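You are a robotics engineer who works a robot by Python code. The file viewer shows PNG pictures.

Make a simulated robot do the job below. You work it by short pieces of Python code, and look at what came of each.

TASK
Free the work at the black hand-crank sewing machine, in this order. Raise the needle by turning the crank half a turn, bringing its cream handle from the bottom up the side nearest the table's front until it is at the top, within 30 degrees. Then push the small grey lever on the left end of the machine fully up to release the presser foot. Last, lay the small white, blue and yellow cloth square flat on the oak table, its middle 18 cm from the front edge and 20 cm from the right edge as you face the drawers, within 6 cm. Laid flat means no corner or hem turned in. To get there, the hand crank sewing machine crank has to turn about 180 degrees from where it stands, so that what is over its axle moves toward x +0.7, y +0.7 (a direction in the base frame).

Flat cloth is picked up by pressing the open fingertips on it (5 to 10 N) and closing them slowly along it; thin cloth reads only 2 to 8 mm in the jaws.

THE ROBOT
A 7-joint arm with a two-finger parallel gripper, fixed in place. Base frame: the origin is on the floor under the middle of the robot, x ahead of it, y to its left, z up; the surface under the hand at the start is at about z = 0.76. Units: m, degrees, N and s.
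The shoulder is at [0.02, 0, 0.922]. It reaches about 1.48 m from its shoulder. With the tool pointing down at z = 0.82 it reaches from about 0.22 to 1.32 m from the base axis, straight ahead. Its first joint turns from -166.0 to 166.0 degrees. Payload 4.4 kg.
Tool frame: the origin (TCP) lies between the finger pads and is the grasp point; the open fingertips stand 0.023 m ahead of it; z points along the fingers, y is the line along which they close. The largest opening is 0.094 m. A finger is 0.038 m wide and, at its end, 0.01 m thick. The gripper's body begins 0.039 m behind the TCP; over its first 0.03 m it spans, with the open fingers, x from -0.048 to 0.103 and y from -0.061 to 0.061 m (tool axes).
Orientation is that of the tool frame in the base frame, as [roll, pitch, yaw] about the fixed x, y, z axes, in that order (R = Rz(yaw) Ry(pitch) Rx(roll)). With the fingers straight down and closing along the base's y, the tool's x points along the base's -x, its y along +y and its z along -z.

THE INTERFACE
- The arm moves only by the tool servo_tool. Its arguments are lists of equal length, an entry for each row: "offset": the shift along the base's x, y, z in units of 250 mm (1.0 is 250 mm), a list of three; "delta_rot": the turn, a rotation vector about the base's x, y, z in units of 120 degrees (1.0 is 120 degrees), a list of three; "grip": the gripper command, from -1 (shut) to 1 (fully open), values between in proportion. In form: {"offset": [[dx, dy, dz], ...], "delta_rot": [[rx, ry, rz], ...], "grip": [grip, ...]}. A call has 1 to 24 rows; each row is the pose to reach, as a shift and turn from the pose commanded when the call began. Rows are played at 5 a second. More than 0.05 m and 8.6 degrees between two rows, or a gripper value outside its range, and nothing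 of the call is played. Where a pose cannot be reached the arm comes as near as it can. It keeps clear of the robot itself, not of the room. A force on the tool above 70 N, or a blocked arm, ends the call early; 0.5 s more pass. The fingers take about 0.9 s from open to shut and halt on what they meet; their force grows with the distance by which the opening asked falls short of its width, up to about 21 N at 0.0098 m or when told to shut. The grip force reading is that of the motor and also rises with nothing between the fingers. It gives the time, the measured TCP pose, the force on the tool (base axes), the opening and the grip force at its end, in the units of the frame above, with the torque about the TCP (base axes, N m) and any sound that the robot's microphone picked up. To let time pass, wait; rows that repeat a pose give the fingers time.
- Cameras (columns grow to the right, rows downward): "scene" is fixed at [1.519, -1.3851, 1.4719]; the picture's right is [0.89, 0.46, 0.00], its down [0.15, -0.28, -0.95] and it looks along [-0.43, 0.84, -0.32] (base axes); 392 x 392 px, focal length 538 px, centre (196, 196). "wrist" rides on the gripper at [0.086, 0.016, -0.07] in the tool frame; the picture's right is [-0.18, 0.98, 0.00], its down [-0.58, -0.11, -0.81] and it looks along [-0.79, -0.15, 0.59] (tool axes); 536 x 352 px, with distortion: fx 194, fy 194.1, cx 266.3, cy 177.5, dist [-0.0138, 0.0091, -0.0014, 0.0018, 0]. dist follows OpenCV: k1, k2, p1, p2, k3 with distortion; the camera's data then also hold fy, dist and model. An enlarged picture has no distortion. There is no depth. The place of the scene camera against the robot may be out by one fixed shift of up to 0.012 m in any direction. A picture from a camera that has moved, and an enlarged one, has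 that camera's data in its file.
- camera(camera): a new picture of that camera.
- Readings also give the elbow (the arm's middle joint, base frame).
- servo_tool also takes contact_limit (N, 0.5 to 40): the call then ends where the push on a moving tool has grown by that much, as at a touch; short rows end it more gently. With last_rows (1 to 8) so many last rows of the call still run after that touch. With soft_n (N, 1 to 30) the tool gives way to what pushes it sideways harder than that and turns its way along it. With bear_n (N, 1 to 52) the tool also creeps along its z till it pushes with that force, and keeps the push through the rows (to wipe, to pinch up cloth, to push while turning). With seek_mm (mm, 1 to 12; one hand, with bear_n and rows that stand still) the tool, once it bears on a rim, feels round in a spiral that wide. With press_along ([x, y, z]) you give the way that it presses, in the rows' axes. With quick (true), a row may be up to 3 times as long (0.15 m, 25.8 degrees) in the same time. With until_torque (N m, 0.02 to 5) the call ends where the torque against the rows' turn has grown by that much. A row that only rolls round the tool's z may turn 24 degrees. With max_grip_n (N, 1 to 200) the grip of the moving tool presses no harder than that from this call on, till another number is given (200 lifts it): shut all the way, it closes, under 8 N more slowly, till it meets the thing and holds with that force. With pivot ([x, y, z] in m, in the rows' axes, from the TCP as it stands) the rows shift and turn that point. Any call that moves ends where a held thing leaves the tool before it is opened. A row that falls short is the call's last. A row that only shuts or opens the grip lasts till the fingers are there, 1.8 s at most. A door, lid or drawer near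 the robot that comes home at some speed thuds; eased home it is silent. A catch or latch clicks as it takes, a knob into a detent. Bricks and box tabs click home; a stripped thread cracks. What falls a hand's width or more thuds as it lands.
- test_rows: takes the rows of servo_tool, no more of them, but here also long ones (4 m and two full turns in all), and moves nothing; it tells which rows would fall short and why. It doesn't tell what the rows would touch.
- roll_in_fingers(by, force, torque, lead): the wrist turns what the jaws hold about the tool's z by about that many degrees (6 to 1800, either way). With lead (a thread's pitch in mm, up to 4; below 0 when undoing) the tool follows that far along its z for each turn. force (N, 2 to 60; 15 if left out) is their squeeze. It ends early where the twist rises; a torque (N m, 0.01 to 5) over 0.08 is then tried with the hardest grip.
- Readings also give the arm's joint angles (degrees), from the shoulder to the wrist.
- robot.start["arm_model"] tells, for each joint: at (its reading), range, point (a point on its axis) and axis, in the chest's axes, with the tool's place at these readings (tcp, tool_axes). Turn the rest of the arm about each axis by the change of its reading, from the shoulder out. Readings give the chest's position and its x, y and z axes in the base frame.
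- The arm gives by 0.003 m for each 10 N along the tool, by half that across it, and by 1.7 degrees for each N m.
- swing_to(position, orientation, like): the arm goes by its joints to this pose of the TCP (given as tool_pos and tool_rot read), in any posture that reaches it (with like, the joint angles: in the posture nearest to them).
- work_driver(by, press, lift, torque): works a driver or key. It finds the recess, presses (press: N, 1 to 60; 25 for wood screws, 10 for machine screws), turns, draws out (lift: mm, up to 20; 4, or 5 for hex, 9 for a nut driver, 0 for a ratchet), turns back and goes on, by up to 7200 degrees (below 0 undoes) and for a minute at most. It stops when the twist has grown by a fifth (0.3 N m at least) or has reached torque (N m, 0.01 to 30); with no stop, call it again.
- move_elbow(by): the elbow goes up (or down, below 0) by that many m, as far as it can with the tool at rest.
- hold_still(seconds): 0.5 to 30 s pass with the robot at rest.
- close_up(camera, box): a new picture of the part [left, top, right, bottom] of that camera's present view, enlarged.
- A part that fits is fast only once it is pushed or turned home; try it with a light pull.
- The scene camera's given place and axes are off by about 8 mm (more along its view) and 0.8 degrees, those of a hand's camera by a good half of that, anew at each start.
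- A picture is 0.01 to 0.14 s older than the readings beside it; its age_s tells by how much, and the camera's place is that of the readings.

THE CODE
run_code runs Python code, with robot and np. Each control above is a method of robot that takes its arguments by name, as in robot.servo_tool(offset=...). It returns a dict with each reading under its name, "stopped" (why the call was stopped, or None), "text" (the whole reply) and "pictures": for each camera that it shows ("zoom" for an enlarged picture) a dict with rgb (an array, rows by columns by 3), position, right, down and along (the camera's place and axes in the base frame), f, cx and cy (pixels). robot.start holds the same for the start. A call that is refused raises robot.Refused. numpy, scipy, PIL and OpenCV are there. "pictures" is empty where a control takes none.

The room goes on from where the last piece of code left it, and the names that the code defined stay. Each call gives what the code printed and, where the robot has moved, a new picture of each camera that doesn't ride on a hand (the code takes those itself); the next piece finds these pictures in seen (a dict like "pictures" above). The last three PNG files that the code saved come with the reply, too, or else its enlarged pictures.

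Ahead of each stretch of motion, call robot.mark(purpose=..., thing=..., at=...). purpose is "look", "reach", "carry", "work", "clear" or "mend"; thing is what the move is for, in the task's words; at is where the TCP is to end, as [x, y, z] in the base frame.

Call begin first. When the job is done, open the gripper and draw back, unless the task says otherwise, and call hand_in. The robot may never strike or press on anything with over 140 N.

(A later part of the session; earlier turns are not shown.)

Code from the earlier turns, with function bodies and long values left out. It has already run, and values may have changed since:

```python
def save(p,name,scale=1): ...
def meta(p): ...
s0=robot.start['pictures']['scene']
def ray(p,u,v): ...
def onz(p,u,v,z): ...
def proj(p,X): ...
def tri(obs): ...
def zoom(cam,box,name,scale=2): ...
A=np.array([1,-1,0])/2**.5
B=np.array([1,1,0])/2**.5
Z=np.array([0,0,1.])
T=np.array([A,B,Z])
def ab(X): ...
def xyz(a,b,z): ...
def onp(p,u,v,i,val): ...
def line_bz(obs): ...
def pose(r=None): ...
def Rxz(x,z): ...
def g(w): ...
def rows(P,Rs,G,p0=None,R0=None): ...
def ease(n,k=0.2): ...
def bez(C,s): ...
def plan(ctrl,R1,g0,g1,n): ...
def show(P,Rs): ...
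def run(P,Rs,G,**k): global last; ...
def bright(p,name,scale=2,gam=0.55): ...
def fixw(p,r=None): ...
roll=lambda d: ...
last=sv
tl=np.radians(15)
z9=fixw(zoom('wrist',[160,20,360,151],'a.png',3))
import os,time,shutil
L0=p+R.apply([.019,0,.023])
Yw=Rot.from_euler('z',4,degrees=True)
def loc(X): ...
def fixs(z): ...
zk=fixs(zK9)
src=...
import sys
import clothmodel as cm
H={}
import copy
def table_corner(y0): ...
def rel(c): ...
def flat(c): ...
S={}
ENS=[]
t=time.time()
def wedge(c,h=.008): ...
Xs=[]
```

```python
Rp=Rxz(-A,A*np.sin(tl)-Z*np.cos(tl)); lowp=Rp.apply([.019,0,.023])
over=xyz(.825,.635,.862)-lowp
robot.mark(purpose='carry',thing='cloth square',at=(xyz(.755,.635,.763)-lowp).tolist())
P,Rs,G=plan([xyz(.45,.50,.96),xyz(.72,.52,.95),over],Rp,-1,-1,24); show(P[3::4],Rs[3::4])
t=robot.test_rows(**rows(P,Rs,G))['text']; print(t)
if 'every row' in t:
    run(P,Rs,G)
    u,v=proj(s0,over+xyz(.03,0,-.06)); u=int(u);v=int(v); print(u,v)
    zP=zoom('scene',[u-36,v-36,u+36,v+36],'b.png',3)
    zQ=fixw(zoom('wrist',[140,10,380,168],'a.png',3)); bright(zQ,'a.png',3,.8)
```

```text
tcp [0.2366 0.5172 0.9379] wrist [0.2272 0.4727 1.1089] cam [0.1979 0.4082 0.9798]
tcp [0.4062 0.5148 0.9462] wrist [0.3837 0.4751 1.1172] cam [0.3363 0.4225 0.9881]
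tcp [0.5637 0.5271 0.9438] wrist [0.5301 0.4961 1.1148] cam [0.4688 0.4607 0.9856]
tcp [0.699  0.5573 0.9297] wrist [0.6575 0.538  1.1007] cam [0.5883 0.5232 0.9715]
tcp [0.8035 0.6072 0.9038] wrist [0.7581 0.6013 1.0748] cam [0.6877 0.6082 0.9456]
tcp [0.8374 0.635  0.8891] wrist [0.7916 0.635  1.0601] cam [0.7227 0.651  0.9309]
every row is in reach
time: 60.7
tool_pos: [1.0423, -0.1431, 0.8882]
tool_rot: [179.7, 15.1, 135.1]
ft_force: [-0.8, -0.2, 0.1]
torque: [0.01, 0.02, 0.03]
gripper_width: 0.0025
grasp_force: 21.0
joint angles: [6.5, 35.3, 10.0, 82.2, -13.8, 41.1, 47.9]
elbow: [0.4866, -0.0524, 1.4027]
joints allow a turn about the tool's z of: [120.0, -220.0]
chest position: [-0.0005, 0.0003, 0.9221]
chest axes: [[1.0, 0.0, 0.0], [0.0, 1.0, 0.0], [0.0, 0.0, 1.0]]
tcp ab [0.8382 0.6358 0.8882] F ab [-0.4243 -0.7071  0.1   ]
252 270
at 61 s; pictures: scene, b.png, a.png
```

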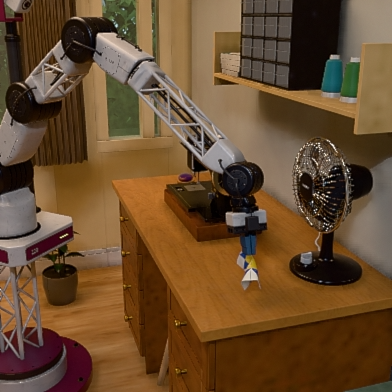

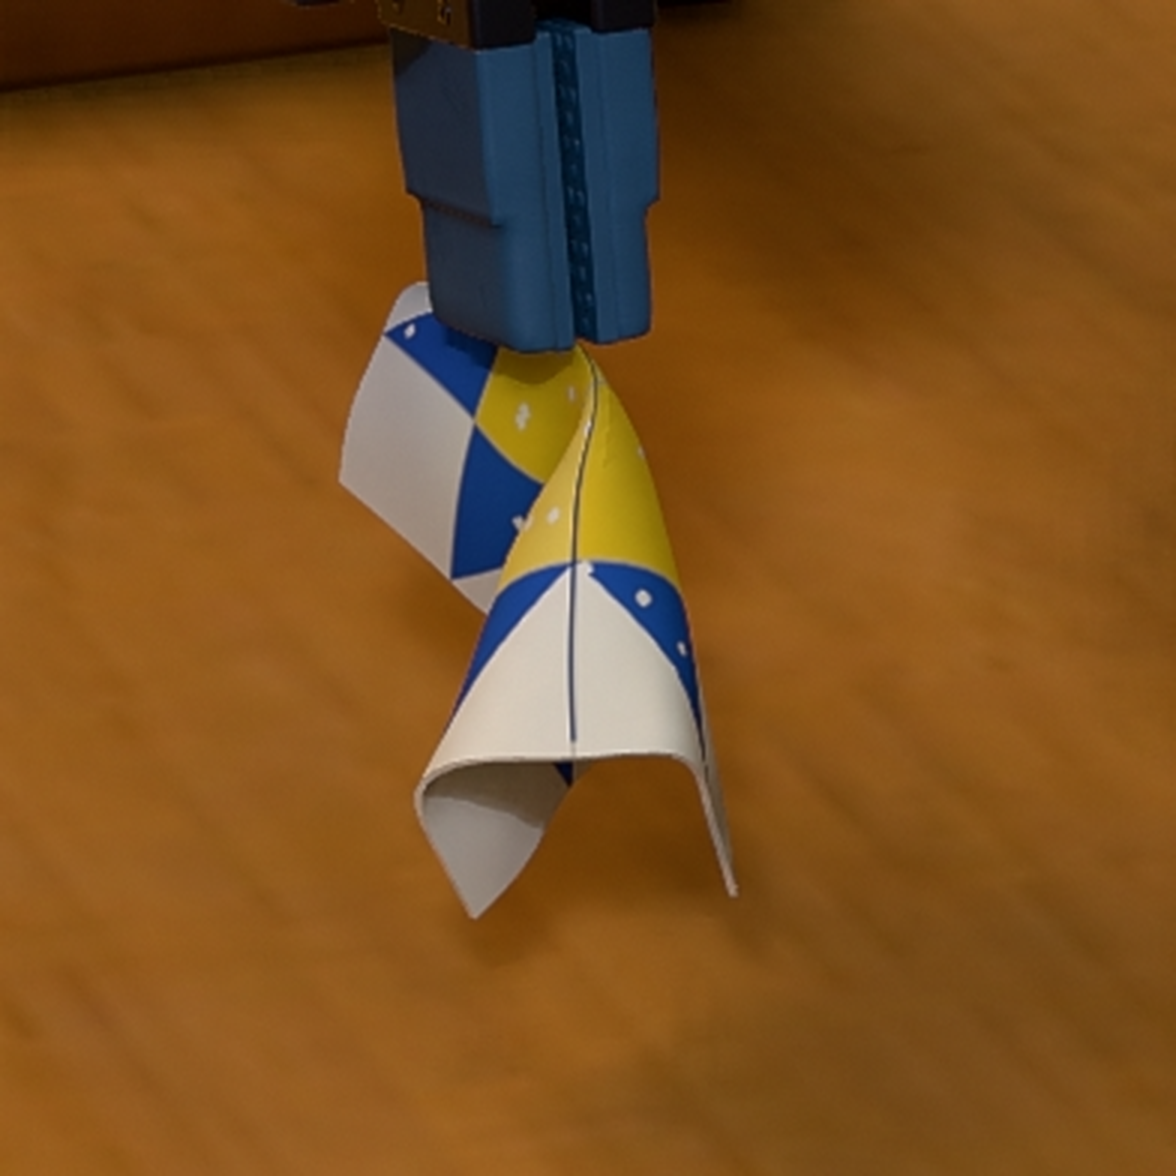

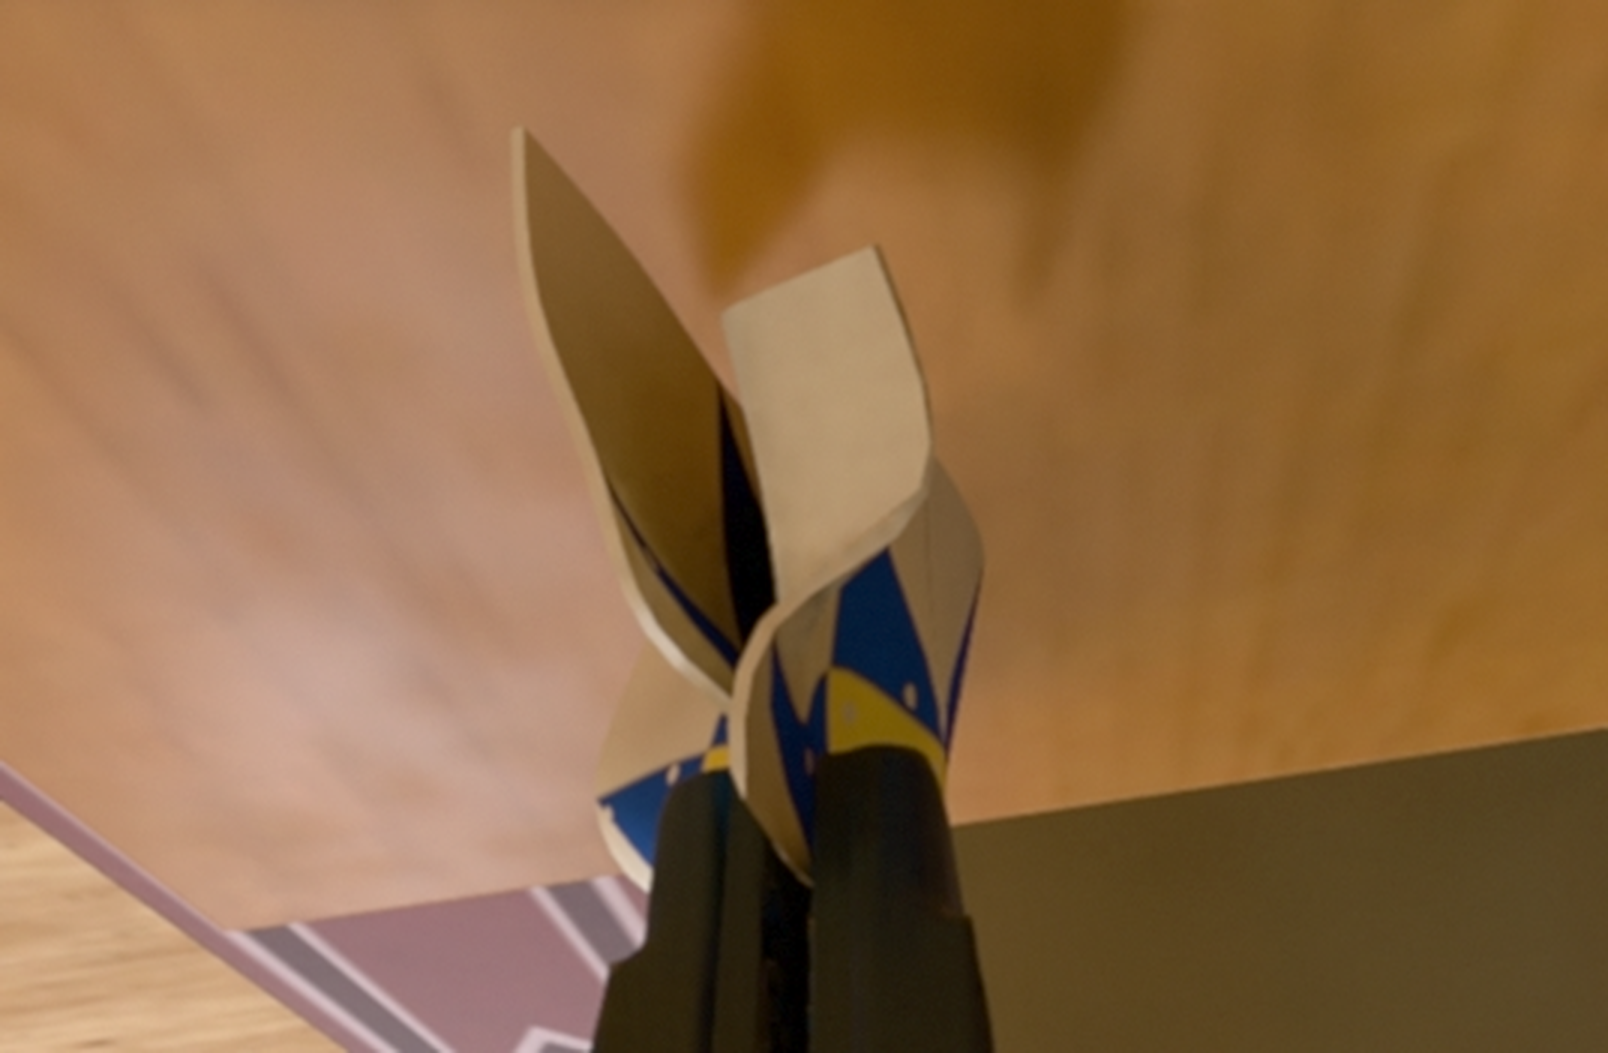

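```python
p,R=pose(); L1=p+R.apply([.019,0,.023])
M1=np.array([-B,A,Z]); M0=T@Yw.as_matrix()
def tolocal(z,M,L):
    z=dict(z); z['position']=M@(np.array(z['position'])-L)
    for k in('right','down','along'): z[k]=M@np.array(z[k])
    return z
print('finger',proj(zP,p+R.apply([-.019,0,.023]))*3,'seen ~ (587,347)')
d=(proj(zP,p+R.apply([-.019,0,.023]))*3-np.array([587,347]))/3/zP['f']*1.42
zPf=dict(zP); zPf['position']=np.array(zP['position'])+d[0]*np.array(zP['right'])+d[1]*np.array(zP['down']); dS=zPf['position']-zP['position']; print(dS)
c0=tolocal(zk,M0,L0); c1=tolocal(zPf,M1,L1); cw=tolocal(zQ,M1,L1); cw0=tolocal(z9,M0,L0)
obs={(65,0):[(c0,251,680),(c1,341,482),(cw,518,127)],(63,32.5):[(c0,388,685),(c1,451,580),(cw,720,378)],(32.5,2):[(c0,282,540),(c1,384,333),(cw,608,480)],
(32.5,32.5):[(c0,412,546),(c1,475,418)],(0,65):[(c0,565,422),(c1,594,365)],(0,97.5):[(c0,694,514),(c1,574,562)],(0,130):[(c0,820,600),(c1,575,757)],
(65,130):[(c0,707,820),(c1,475,918)],(32.5,128):[(c0,748,694),(c1,416,800),(cw,599,800)],(63,97.5):[(c0,594,756),(c1,572,787)],(-65,0):[(c0,214,507),(cw0,1000,250)],(-32.5,2):[(c0,283,455),(cw0,757,697)]}
LM={}
for k,o in obs.items():
    X,e=tri([(c,u/3,v/3) for c,u,v in o]); LM[k]=X; print(k,np.round(X*1000),e)
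o,d=ray(c1,735/3,895/3)
for y in (.05,.06,.07,.08,.09,.1):
    X=o+d*(y-o[1])/d[1]; print(np.round(X*1000),np.linalg.norm(X-LM[(0,130)]),np.linalg.norm(X-LM[(0,65)]),proj(cw,X)*3)
print('shadows',M1@(onz(zQ,720/3,295/3,.76)-L1),M1@(onz(zQ,1030/3,305/3,.76)-L1),M1@(onz(zPf,485/3,968/3,.76)-L1),M1@(onz(zPf,745/3,962/3,.76)-L1))
print('corner',ab(onz(zQ,228/3,930/3,.76)),ab(onz(zQ,1600/3,730/3,.76)))
```

```text
finger [602.1847 347.8193] seen ~ (587,347)
[ 0.0022  0.0011 -0.0001]
(65, 0) [ 15. -29. -42.] [0.0007, 0.0005, 0.0005]
(63, 32.5) [  6.   1. -48.] [0.0009, 0.0007, 0.0009]
(32.5, 2) [ 10. -21. -12.] [0.0006, 0.0011, 0.0009]
(32.5, 32.5) [  6.   7. -16.] [0.0008, 0.0008]
(0, 65) [ 1. 41.  7.] [0.0012, 0.0012]
(0, 97.5) [ 14.  66. -12.] [0.0004, 0.0004]
(0, 130) [ 24.  91. -31.] [0.0017, 0.0017]
(65, 130) [ 29.  65. -75.] [0.0002, 0.0002]
(32.5, 128) [ 42.  70. -47.] [0.0044, 0.0011, 0.004]
(63, 97.5) [  4.  45. -66.] [0.0011, 0.0011]
(-65, 0) [-18. -31. -13.] [0.0008, 0.0008]
(-32.5, 2) [ -1. -18.   2.] [0.0005, 0.0005]
[-24.  50. -87.] 0.08421051155413148 0.09760130084198056 [1008.4833  448.5271]
[-19.  60. -81.] 0.07283980644676503 0.09227527198538893 [984.5329 539.0355]
[-15.  70. -75.] 0.061931929316181564 0.08842588440347565 [962.4174 622.6099]
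[-10.  80. -69.] 0.05178020522434685 0.08625107282651515 [941.9337 700.0176]
[ -5.  90. -63.] 0.04292452394558495 0.0858781544604998 [922.9076 771.917 ]
[ -0. 100. -57.] 0.036325461834137165 0.08733021574453345 [905.1889 838.8757]
shadows [ 0.0126  0.0291 -0.101 ] [-0.0293  0.0398 -0.101 ] [ 0.0139  0.0359 -0.101 ] [-0.0279  0.0472 -0.101 ]
corner [0.9889 0.4595 0.76  ] [0.9896 0.7821 0.76  ]
at 61 s; pictures: none, as the robot has not moved
```

```python
from scipy.interpolate import RBFInterpolator
import pickle
LM2={k:np.array(v) for k,v in LM.items()}
for k,v in {(-65,130):(-17,65,-78),(-32.5,128):(-7,82,-48),(-63,97.5):(-19,38,-63),(-65,65):(-17,8,-52),(-65,32.5):(-4,-16,-38),(-32.5,32.5):(-7,3,-12),(-32.5,65):(-13,25,-22),(-32.5,97.5):(-11,55,-35),
            (65,65):(-3,27,-50),(32.5,65):(1,37,-23),(32.5,97.5):(25,50,-38),(0,0):(2,-14,17),(0,32.5):(1,14,14),(-8,0):(0,-10,22),(32.5,128):(43,72,-43)}.items(): LM2[k]=np.array(v)/1000
uv=np.array(list(LM2))/1000; uv[:,1]-=.02
rbf=RBFInterpolator(uv,np.array(list(LM2.values())),kernel='linear',degree=1)
def fit(lg,sh,mu,N=13):
    c=cm.C(lg,N=N,shear=sh,mu=mu); c.p=np.array([0,0,.101]); c.w=.005; c.X=rbf(c.X0[:,:2])+c.p
    idx=[int(np.argmin(np.linalg.norm(c.X0[:,:2]-q,axis=1))) for q in uv]; Xt=c.X.copy()
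    c.setpin(idx); c.go(.15); c.V*=0
    c.setpin([]); 
    for i in range(6): c.go(.002); c.V*=0
    q=(c.X-c.p)@c.R(); c.setpin(np.where((abs(q[:,0])<.0055)&(q[:,1]>-.003)&(q[:,1]<.039)&(q[:,2]>-.003))[0]); c.go(.8)
    err=np.linalg.norm((c.X-Xt)[idx[:13]],axis=1)
    print(lg,sh,len(c.pin),'rms',round(float(np.sqrt((err**2).mean()))*1000,1),np.round((c.X-c.p)[[0,N-1,-N,-1,N*(N//2)+N-1]]*1000).tolist())
    return c,Xt
FIT=[];Xs=[]
for lg,sh in ((.011,1),(.014,1),(.017,1),(.02,1),(.017,.03),(.022,.03)):
    c,Xt=fit(lg,sh,.5); FIT.append(c); Xs.append((f'{lg} {sh}',c.X))
cm.draw([('obs',Xt)]+Xs,'m0.png')
```

```text
0.011 1 8 rms 32.0 [[8.0, -36.0, -35.0], [-13.0, 37.0, -98.0], [1.0, -20.0, -50.0], [-9.0, 28.0, -99.0], [17.0, 72.0, -62.0]]
0.014 1 8 rms 30.4 [[7.0, -38.0, -33.0], [-17.0, 37.0, -96.0], [3.0, -23.0, -47.0], [-5.0, 33.0, -98.0], [14.0, 72.0, -62.0]]
0.017 1 7 rms 22.3 [[-13.0, -33.0, -40.0], [-8.0, 54.0, -93.0], [18.0, -24.0, -45.0], [47.0, 34.0, -88.0], [37.0, 73.0, -53.0]]
0.02 1 10 rms 35.3 [[10.0, -41.0, -26.0], [-5.0, 37.0, -96.0], [18.0, -30.0, -40.0], [4.0, 70.0, -87.0], [-41.0, 62.0, -55.0]]
0.017 0.03 8 rms 30.5 [[-3.0, -37.0, -38.0], [-5.0, 55.0, -92.0], [19.0, -19.0, -49.0], [14.0, 24.0, -98.0], [42.0, 51.0, -56.0]]
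0.022 0.03 8 rms 29.5 [[-10.0, -43.0, -32.0], [-41.0, 48.0, -87.0], [7.0, -28.0, -47.0], [13.0, 86.0, -78.0], [-35.0, 84.0, -40.0]]
at 61 s; pictures: m0.png
```

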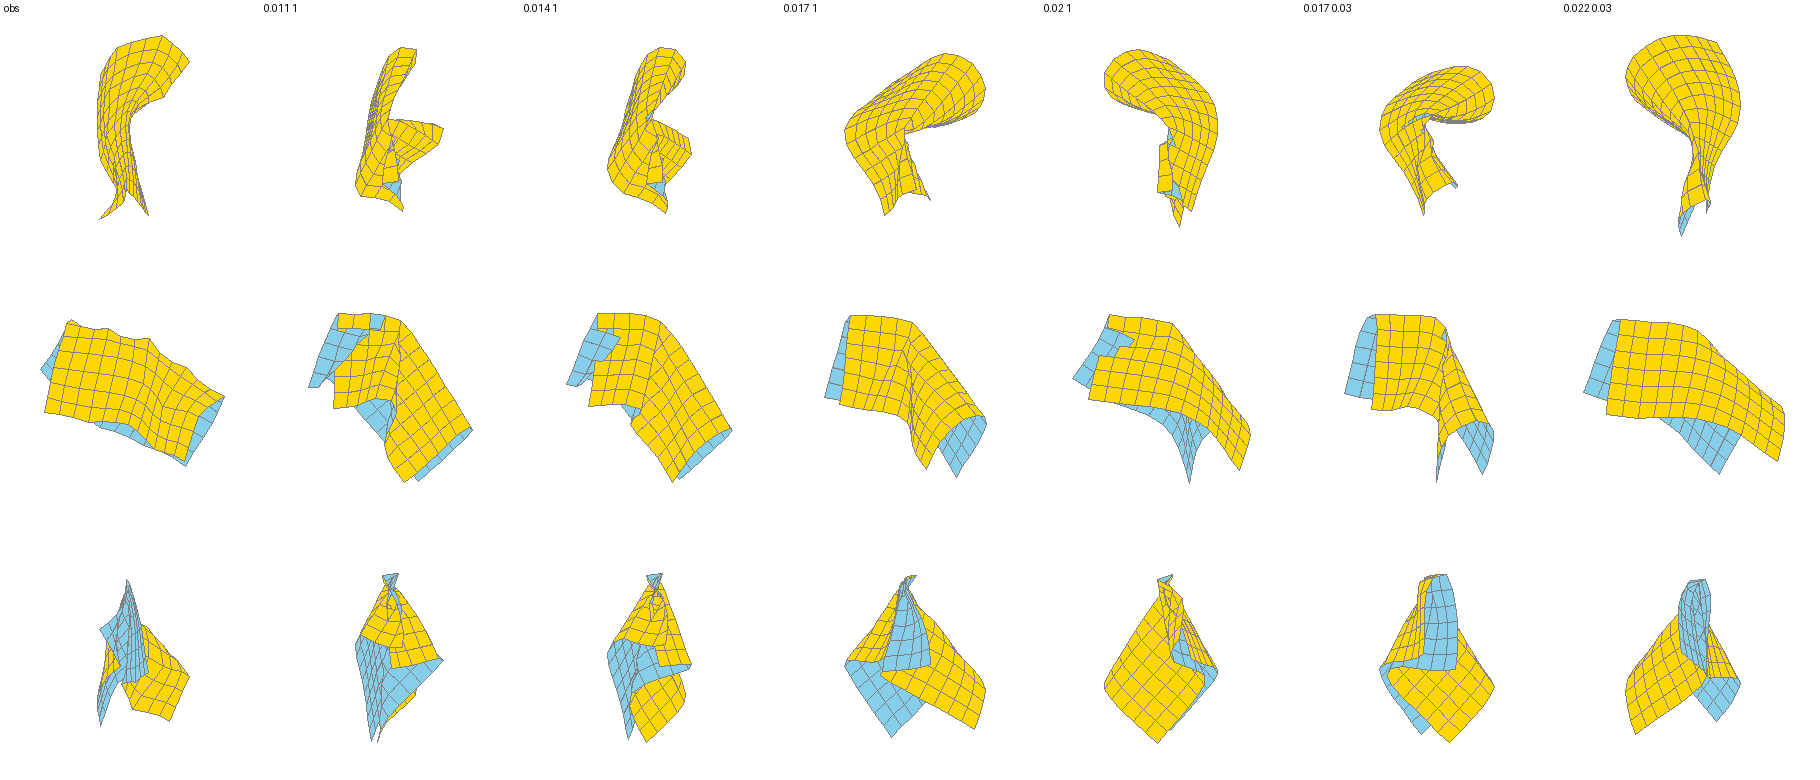

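```python
def fit(lg,sh,mu,N=13,ang=-9,vb=True):
    c=cm.C(lg,N=N,shear=sh,mu=mu); c.p=np.array([0,0,.101]); c.w=.005; c.X=rbf(c.X0[:,:2])+c.p
    idx=[int(np.argmin(np.linalg.norm(c.X0[:,:2]-q,axis=1))) for q in uv]; Xt=c.X.copy()
    u,v=c.X0[:,0],c.X0[:,1]+.02; a=np.radians(ang)
    J=np.where((abs(u)<.012)&(v>.02)&(v<.046)|(abs(u)<.001)&(v>.02)&(v<.057))[0]
    ev=np.array([0,np.cos(a),np.sin(a)]); eu=np.array([0,np.sin(a),-np.cos(a)])
    c.X[J]=c.p+np.array([0,.041,.007])+np.outer(v[J]-.065,ev)+np.outer(abs(u[J])*.973,eu)+np.outer(np.sign(np.round(u[J],4))*.0025,[1,0,0])
    far=[i for i in idx if abs(u[i])>.06 or v[i]>.12]
    c.setpin(list(J)+far); c.go(.15); c.V*=0; c.setpin(J)
    for i in range(6): c.go(.002); c.V*=0
    c.go(.8)
    err=np.linalg.norm((c.X-Xt)[idx[:13]],axis=1); c.rms=float(np.sqrt((err**2).mean()))*1000; c.lg=lg
    if vb: print(lg,sh,len(c.pin),'rms',round(c.rms,1),np.round((c.X-c.p)[[0,N-1,-N,-1,N*(N//2)+N-1]]*1000).tolist())
    return c,Xt
FIT=[];Xs=[]
for lg,sh in ((.014,1),(.016,1),(.018,1),(.02,1),(.023,1),(.018,.1)):
    c,Xt=fit(lg,sh,.5); FIT.append(c); Xs.append((f'{lg} {sh}',c.X))
cm.draw([('obs',Xt)]+Xs,'m0.png')
```

```text
0.014 1 10 rms 20.1 [[-10.0, -33.0, -47.0], [-2.0, 54.0, -88.0], [10.0, -33.0, -46.0], [49.0, 38.0, -78.0], [37.0, 74.0, -41.0]]
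0.016 1 10 rms 18.4 [[-10.0, -33.0, -47.0], [-3.0, 62.0, -86.0], [10.0, -33.0, -46.0], [50.0, 44.0, -77.0], [37.0, 78.0, -38.0]]
0.018 1 10 rms 17.3 [[-8.0, -33.0, -47.0], [-5.0, 72.0, -82.0], [6.0, -34.0, -46.0], [52.0, 51.0, -74.0], [34.0, 84.0, -34.0]]
0.02 1 10 rms 17.3 [[-15.0, -33.0, -45.0], [-11.0, 84.0, -75.0], [-3.0, -34.0, -45.0], [52.0, 66.0, -69.0], [27.0, 93.0, -26.0]]
0.023 1 10 rms 20.6 [[-8.0, -33.0, -46.0], [-30.0, 92.0, -65.0], [1.0, -34.0, -46.0], [46.0, 82.0, -64.0], [10.0, 100.0, -20.0]]
0.018 0.1 10 rms 17.6 [[-7.0, -33.0, -47.0], [-6.0, 69.0, -84.0], [6.0, -33.0, -47.0], [40.0, 46.0, -84.0], [35.0, 79.0, -38.0]]
at 61 s; pictures: m0.png
```

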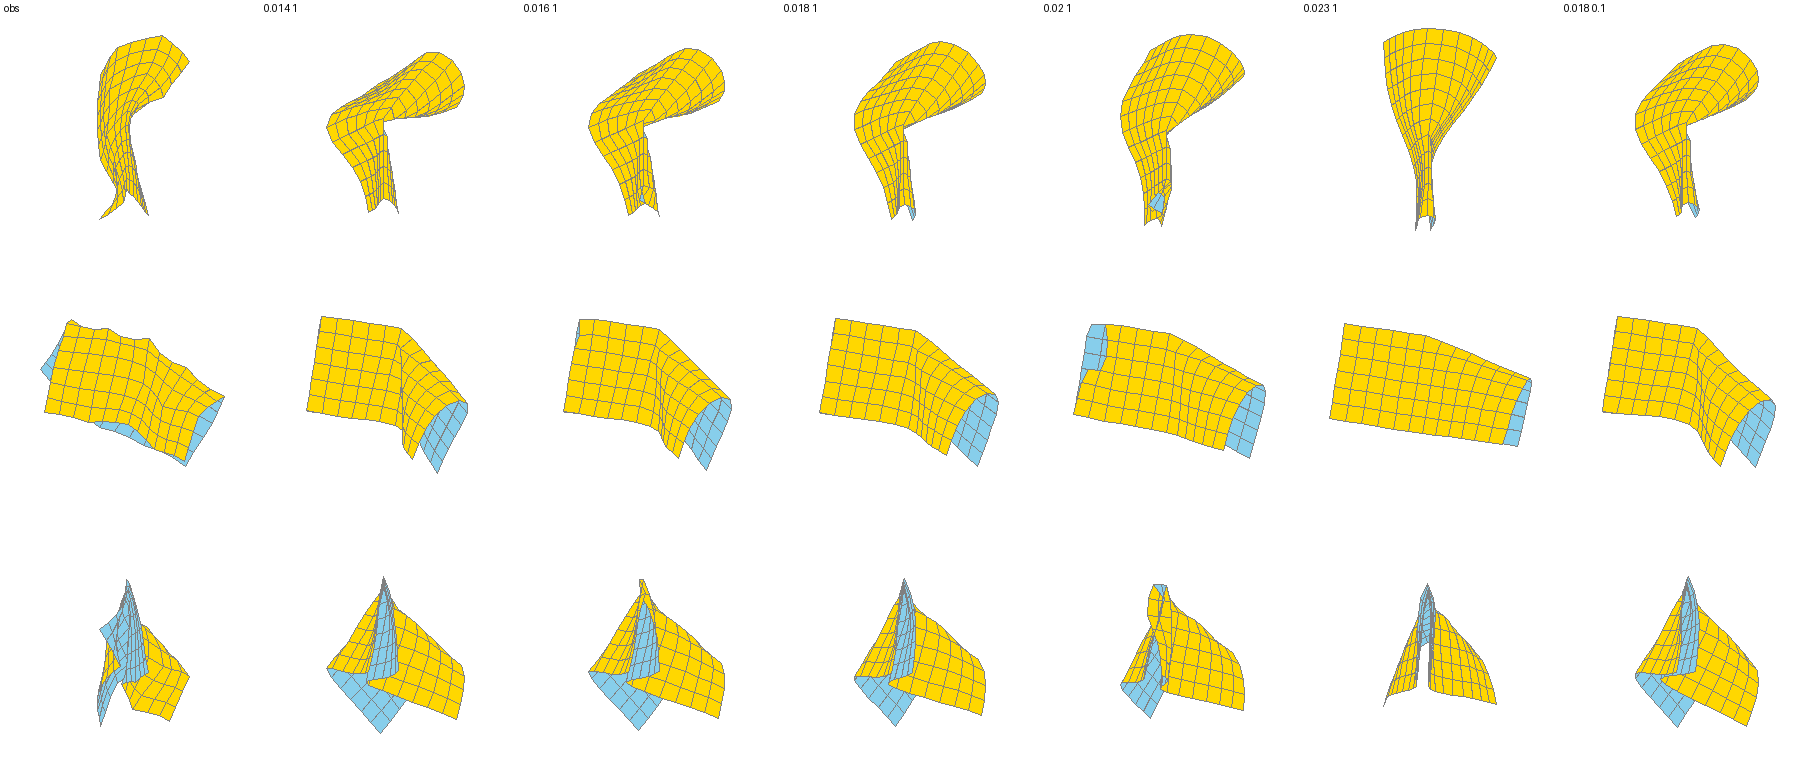

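```python
s2=open('clothmodel.py').read().replace("F[:,2]-=9.81\n","F[:,2]-=9.81\n            if s.Xt is not None: s.Fe=300*(s.Xt-X);F+=s.Fe\n            elif s.Fe is not None: F+=s.Fe*min(1,max(0,(s.p[2]-.02)/.045))\n").replace("class C:\n","class C:\n    Xt=None;Fe=None\n")
open('clothmodel.py','w').write(s2)
import importlib; importlib.reload(cm)
ENS=[];Xs=[]
for lg,sh,mu in ((.014,1,.5),(.016,.5,.8),(.017,.2,.4),(.018,1,.6)):
    c,Xt=fit(lg,sh,mu,vb=False); c.Xt=Xt; c.go(.8); c.Xt=None; c.go(.5); ENS.append(c); Xs.append((str(lg),c.X)); N=13
    print(np.round((c.X-c.p)[[0,N-1,-N,-1,N*(N//2)+N-1]]*1000).tolist())
cm.draw([('obs',Xt)]+Xs,'m0.png')
pickle.dump(ENS,open('ens.pkl','wb'))
open('search.py','w').write(r'''
import os;os.environ['OMP_NUM_THREADS']='1';os.environ['OPENBLAS_NUM_THREADS']='1'
import sys,pickle,copy,json,time,numpy as np,clothmodel as cm
ENS=pickle.load(open('ens.pkl','rb'))
def flat(c):
    N=c.N;G=c.X.reshape(N,N,3);n=np.cross(G[1:,1:]-G[:-1,:-1],G[:-1,1:]-G[1:,:-1]);return round(float(n[...,2].sum()/2/.0169),2)
def sim(c,v):
    c=copy.deepcopy(c);c.go(.25,p=[0,0,.080]);xy=np.zeros(2)
    for k,z in enumerate((.064,.044,v[6])):
        xy=xy+v[2*k:2*k+2];c.go(.35,p=[*xy,z])
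    c.setpin([]);c.go(.3,w=.07);c.go(.3,p=c.p+[0,0,.06]);return c
if __name__=='__main__':
    rs=np.random.RandomState(int(sys.argv[1]));t=time.time();i=0
    while time.time()-t<900:
        v=np.r_[rs.uniform(-.035,.035,6),rs.uniform(.006,.04)];k=i%len(ENS);i+=1
        open(f'res{sys.argv[1]}.txt','a').write(json.dumps([k,flat(sim(ENS[k],v))]+v.tolist())+'\n')
''')
import subprocess
pr=[subprocess.Popen([sys.executable,'search.py',str(i)]) for i in (1,2)]
time.sleep(30); print(open('res1.txt').read()[:600])
```

```text
Traceback (most recent call last):
  File "code33", line 4, in <module>
    import importlib; importlib.reload(cm)
                      ~~~~~~~~~~~~~~~~^^^^
ImportError: module clothmodel not in sys.modules
at 61 s; pictures: none, as the robot has not moved
```

```python
import types
ns={}; exec(s2,ns); cm=types.SimpleNamespace(**ns)
ENS=[];Xs=[]
for lg,sh,mu in ((.014,1,.5),(.016,.5,.8),(.017,.2,.4),(.018,1,.6)):
    c,Xt=fit(lg,sh,mu,vb=False); c.Xt=Xt; c.go(.8); c.Xt=None; c.go(.5); ENS.append(c); Xs.append((str(lg),c.X)); N=13
    print(np.round((c.X-c.p)[[0,N-1,-N,-1,N*(N//2)+N-1]]*1000).tolist())
cm.draw([('obs',Xt)]+Xs,'m0.png')
def sim(c,v):
    c=copy.deepcopy(c);c.go(.25,p=[0,0,.080]);xy=np.zeros(2);v=np.array(v)/1000
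    for k,z in enumerate((.064,.044,v[6])):
        xy=xy+v[2*k:2*k+2];c.go(.35,p=[*xy,z])
    c.setpin([]);c.go(.3,w=.07);c.go(.3,p=c.p+[0,0,.06]);return c
t=time.time()
for v in ([0,0,0,0,0,0,8],[0,0,0,0,0,0,40],[0,15,0,0,0,0,8],[0,15,0,15,0,-25,8],[0,-15,0,-20,0,-30,8],[-10,10,10,10,0,-20,8]):
    print(v,[flat(sim(c,v)) for c in ENS],round(time.time()-t))
```

```text
[[-7.0, -33.0, -47.0], [-7.0, 68.0, -84.0], [13.0, -33.0, -46.0], [38.0, 61.0, -79.0], [25.0, 89.0, -34.0]]
[[-22.0, -12.0, -50.0], [-26.0, 80.0, -75.0], [-0.0, -27.0, -50.0], [19.0, 73.0, -79.0], [12.0, 96.0, -28.0]]
[[-12.0, -33.0, -46.0], [-16.0, 76.0, -79.0], [13.0, -33.0, -46.0], [37.0, 65.0, -79.0], [22.0, 91.0, -32.0]]
[[-7.0, -33.0, -47.0], [-14.0, 79.0, -77.0], [12.0, -33.0, -46.0], [40.0, 67.0, -76.0], [23.0, 93.0, -29.0]]
[0, 0, 0, 0, 0, 0, 8] [0.47, 0.29, 0.46, 0.32] 7
[0, 0, 0, 0, 0, 0, 40] [0.39, 0.23, 0.51, 0.25] 14
[0, 15, 0, 0, 0, 0, 8] [0.28, 0.37, 0.28, 0.4] 21
[0, 15, 0, 15, 0, -25, 8] [0.41, 0.36, 0.55, 0.21] 28
[0, -15, 0, -20, 0, -30, 8] [0.13, 0.41, 0.54, 0.07] 34
[-10, 10, 10, 10, 0, -20, 8] [0.36, 0.3, 0.23, 0.42] 41
at 61 s; pictures: m0.png
```

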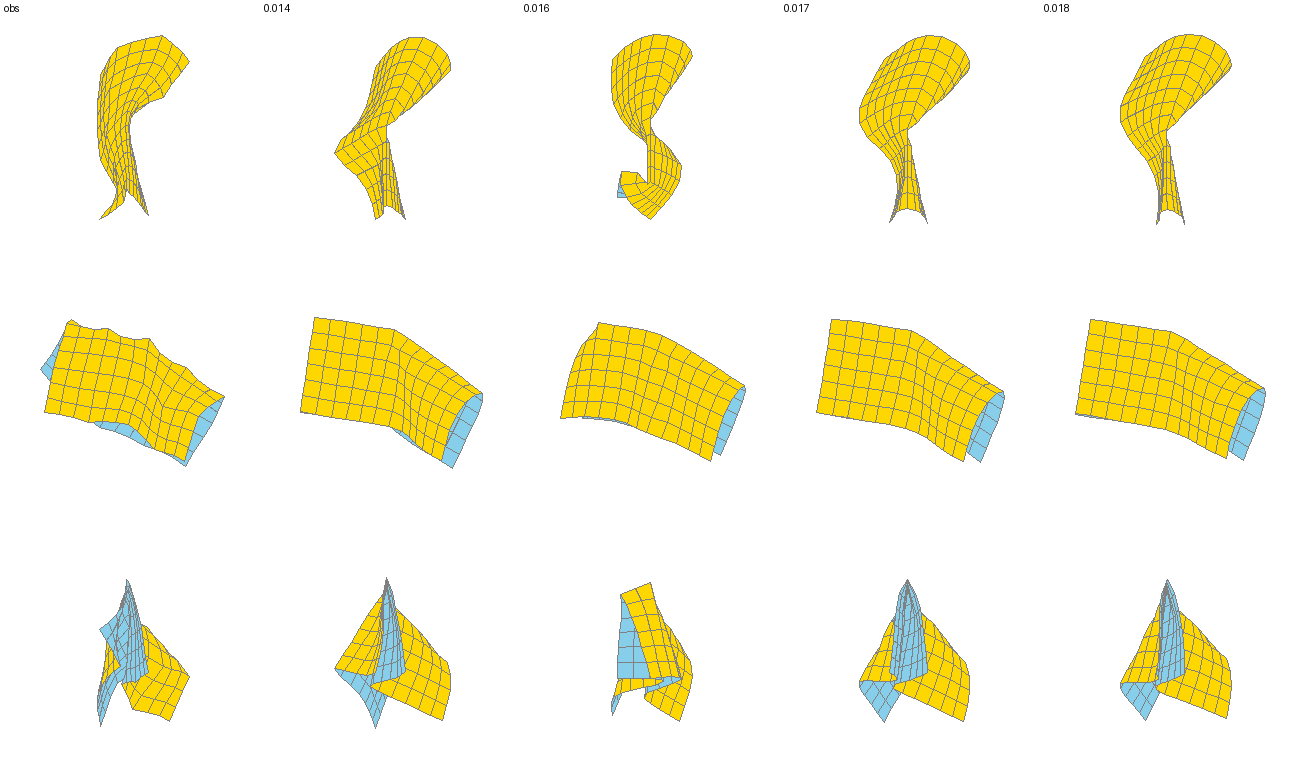

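```python
def seq(c,steps,name):
    c=copy.deepcopy(c);Xs=[]
    for T_,p,rv in steps:
        c.go(T_,p=np.array(p)/1000,rv=rv); Xs.append((str(p),c.X.copy()))
    c.setpin([]);c.go(.4,w=.07);Xs.append(('open',c.X.copy()));c.go(.5,p=c.p+[0,0,.06]);Xs.append((f'end {flat(c)}',c.X.copy()))
    if name: cm.draw(Xs,name)
    return flat(c)
seq(ENS[3],[(.5,[0,0,64],None),(.4,[0,0,46],None),(.4,[0,0,30],None),(.4,[0,0,10],None)],'m0.png')
seq(ENS[3],[(.5,[-15,0,64],None),(.4,[-35,0,46],None),(.4,[-20,0,30],None),(.4,[-20,0,10],None)],'m1.png')
seq(ENS[3],[(.6,[0,0,90],[55,0,0]),(.5,[0,0,55],None),(.4,[0,-15,40],None),(.4,[0,-30,25],None),(.4,[0,-50,8],[30,0,0])],'m2.png')
```

```text
at 61 s; pictures: m0.png, m1.png, m2.png
```

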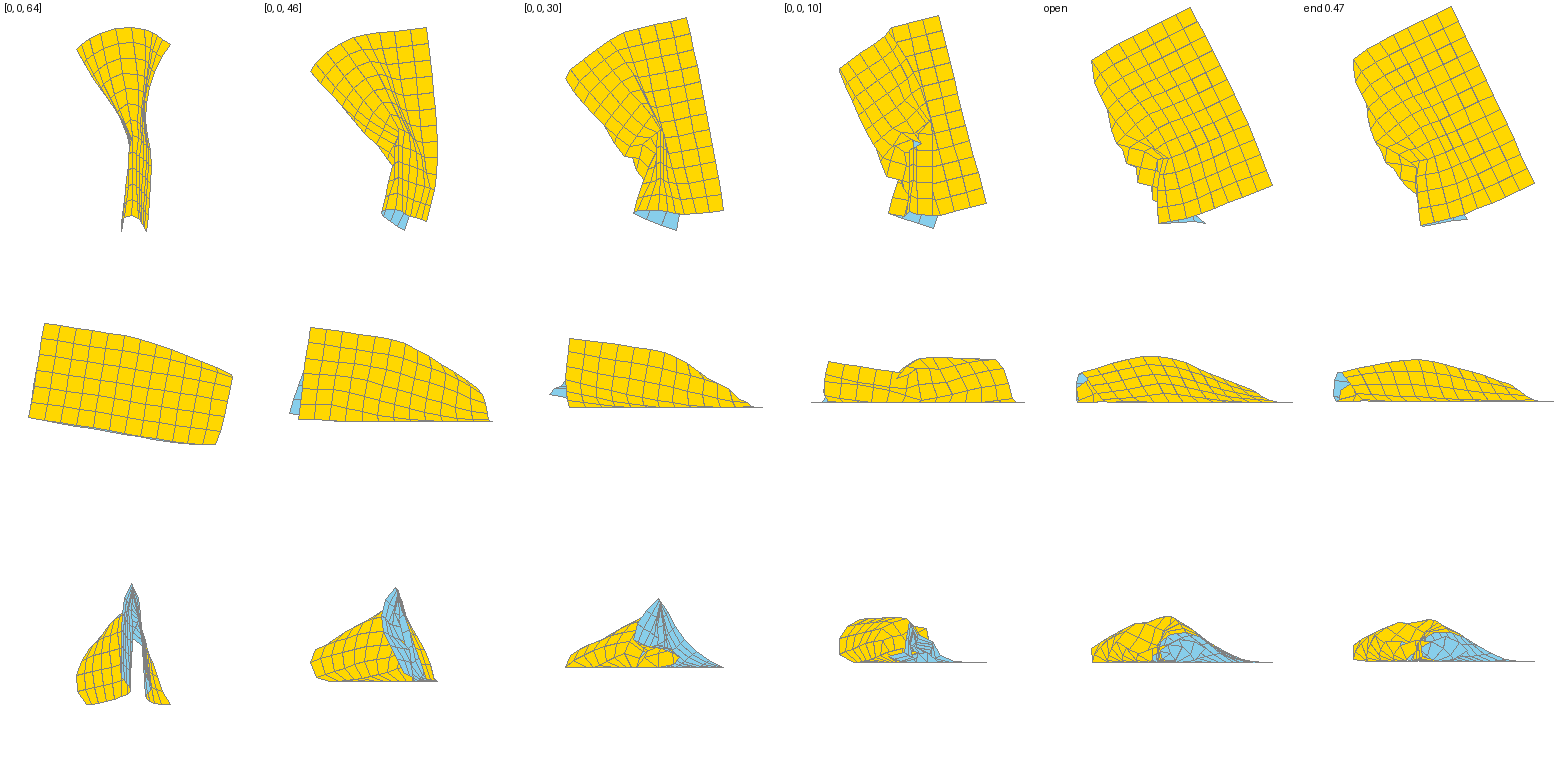

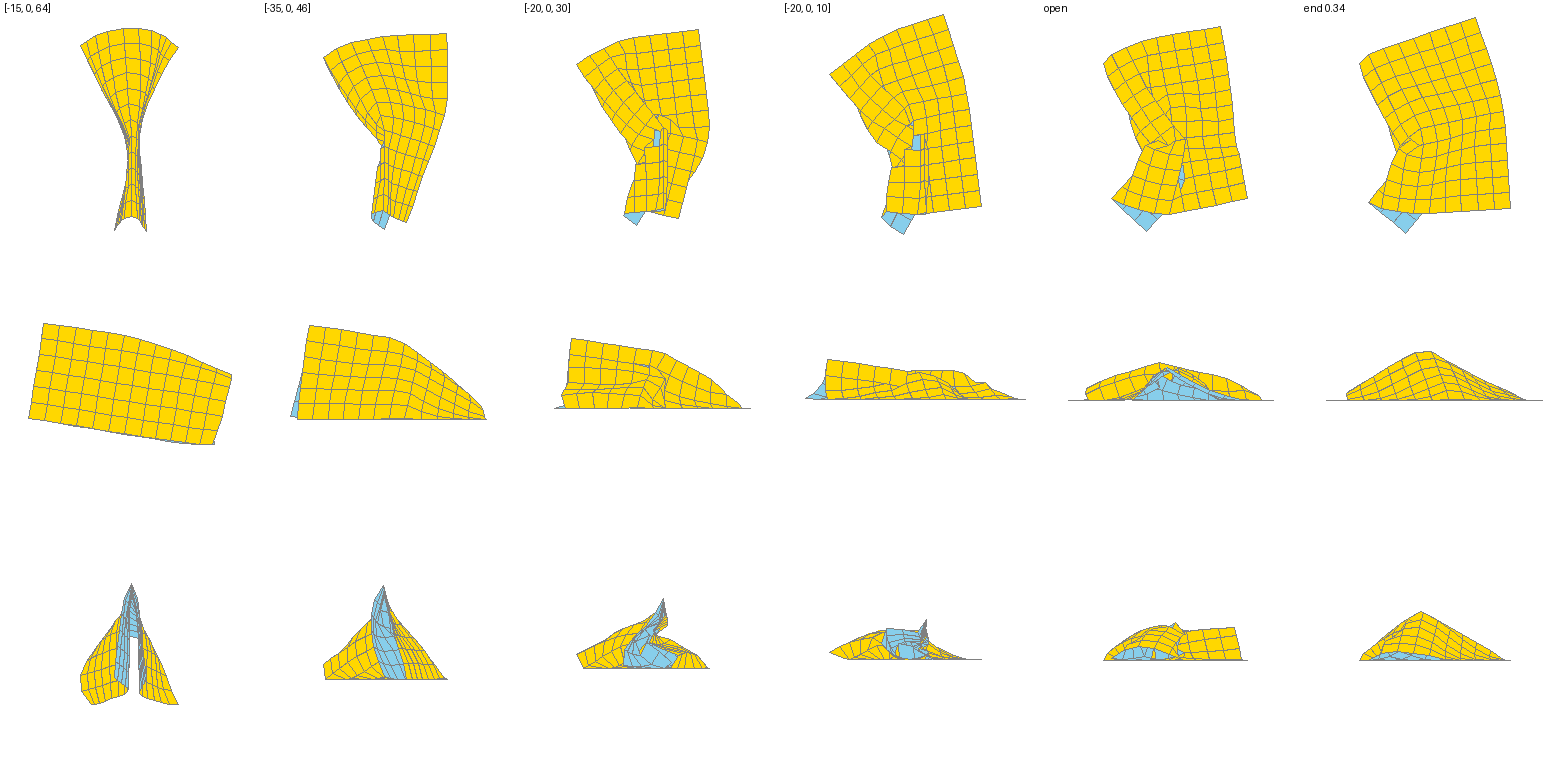

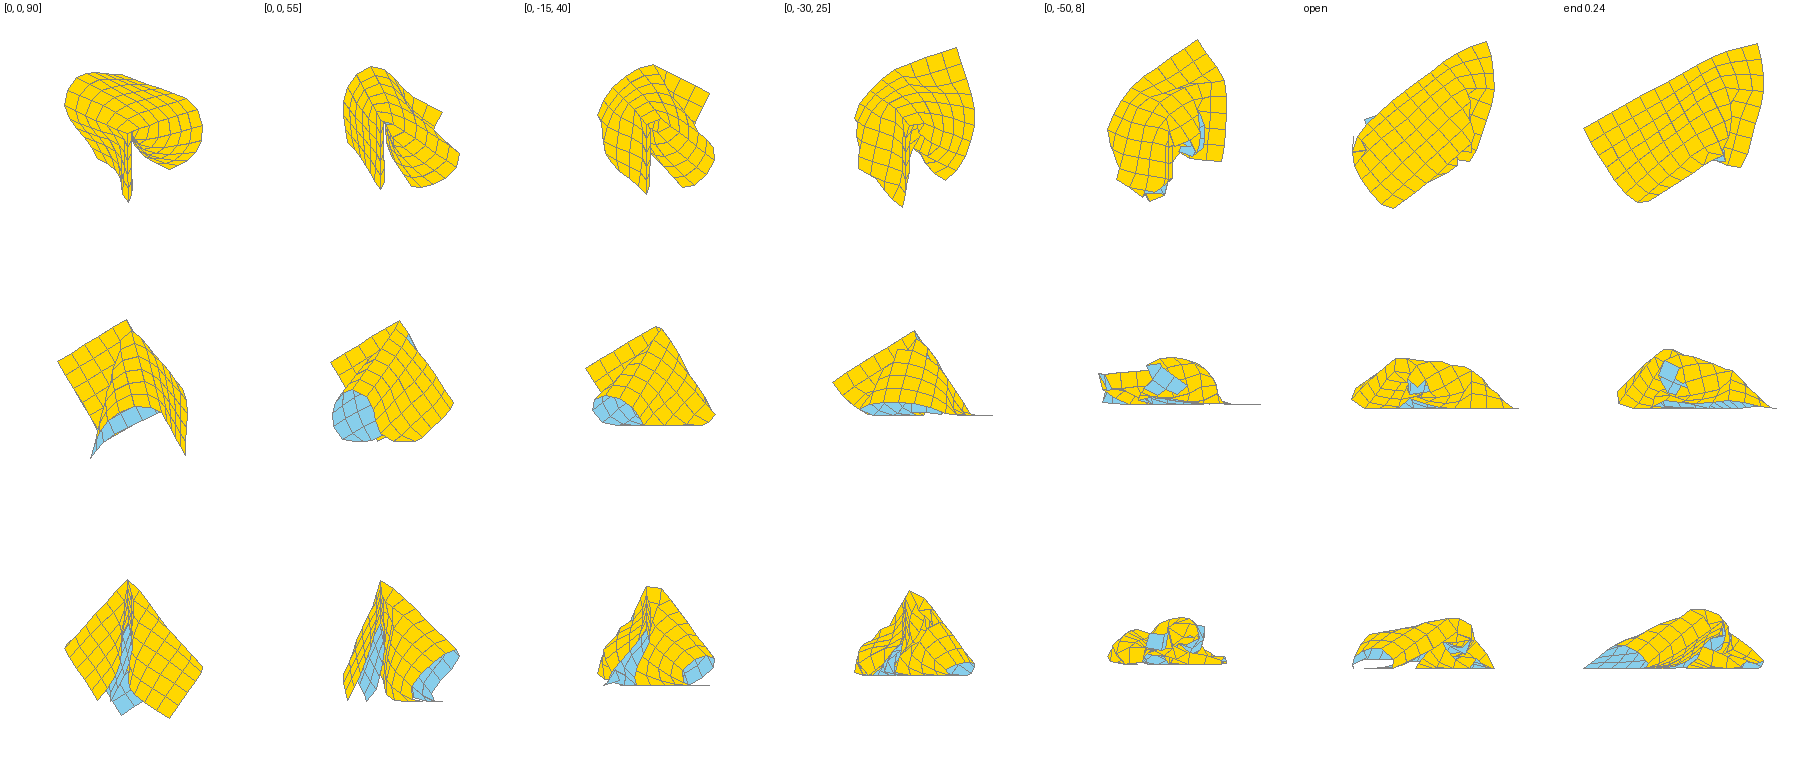

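```python
cmd=[pose()[0].copy()]
def W(x,y,h): return L1*np.array([1,1,0])+M1.T@np.array([x,y,0])/1000+Z*(.76+h/1000)-lowp
def lay(pts,grip=-1,**k):
    global last
    P=[W(*q) for q in pts]
    last=robot.servo_tool(**rows(P,[Rp]*len(P),[grip]*len(P),cmd[0],Rp),**k); cmd[0]=P[-1]
    print(last['stopped'],last['gripper_width'],last['ft_force'],'low',ab(pose()[0]+lowp))
def look():
    global zP,zQ
    u,v=proj(s0,pose()[0]*np.array([1,1,0])+xyz(.03,0,.785)); u=int(u);v=int(v)
    zP=zoom('scene',[u-36,v-36,u+36,v+36],'b.png',3); zP=dict(zP); zP['position']=zP['position']+dS
    zQ=fixw(zoom('wrist',[110,5,410,202],'a.png',3)); bright(zQ,'a.png',3,.8)
lay([(0,0,96),(0,1,87),(0,4,79),(-1,9,73),(-2,13,69),(-2,14,68)]); look()
```

```text
None 0.0025 [0.6, -0.7, 0.1] low [0.8408 0.6371 0.8295]
at 63 s; pictures: scene, b.png, a.png
```

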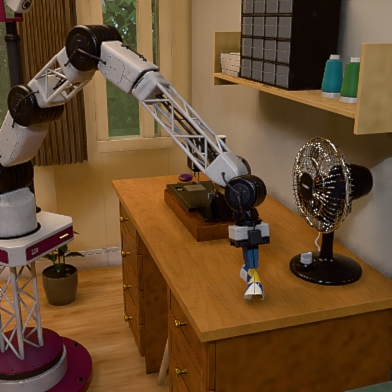

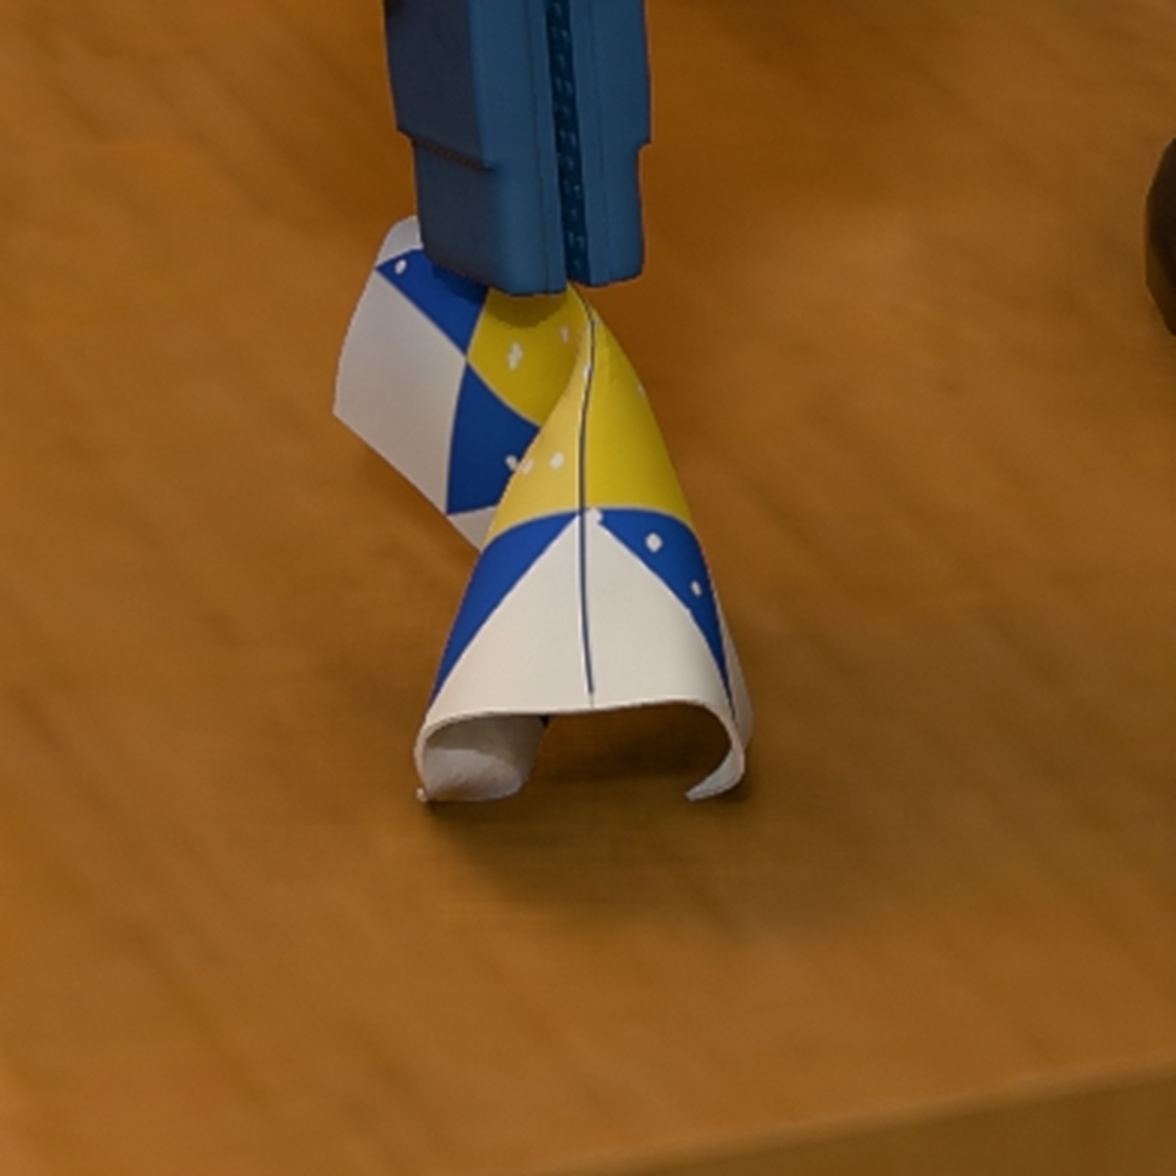

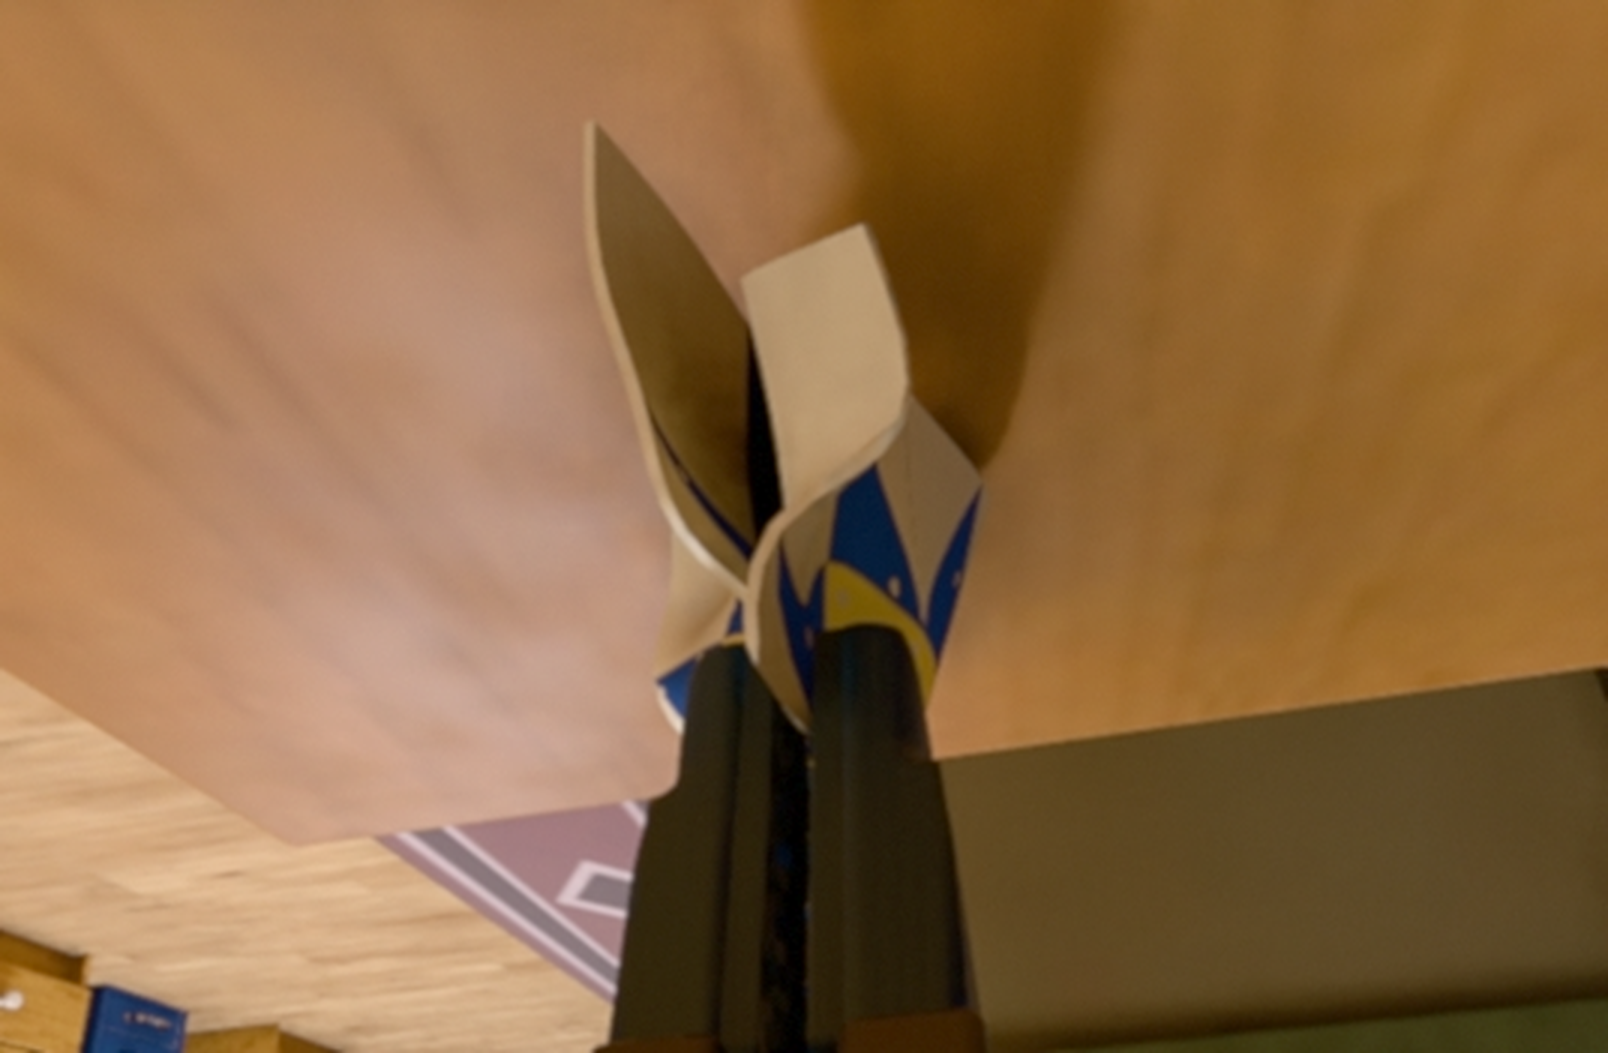

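```python
lay([(2,17,68),(8,21,68),(14,25,68),(19,29,68),(21,30,68)]); look()
```

```text
None 0.0025 [0.7, 0.3, -0.6] low [0.8558 0.6132 0.8283]
at 65 s; pictures: scene, b.png, a.png
```

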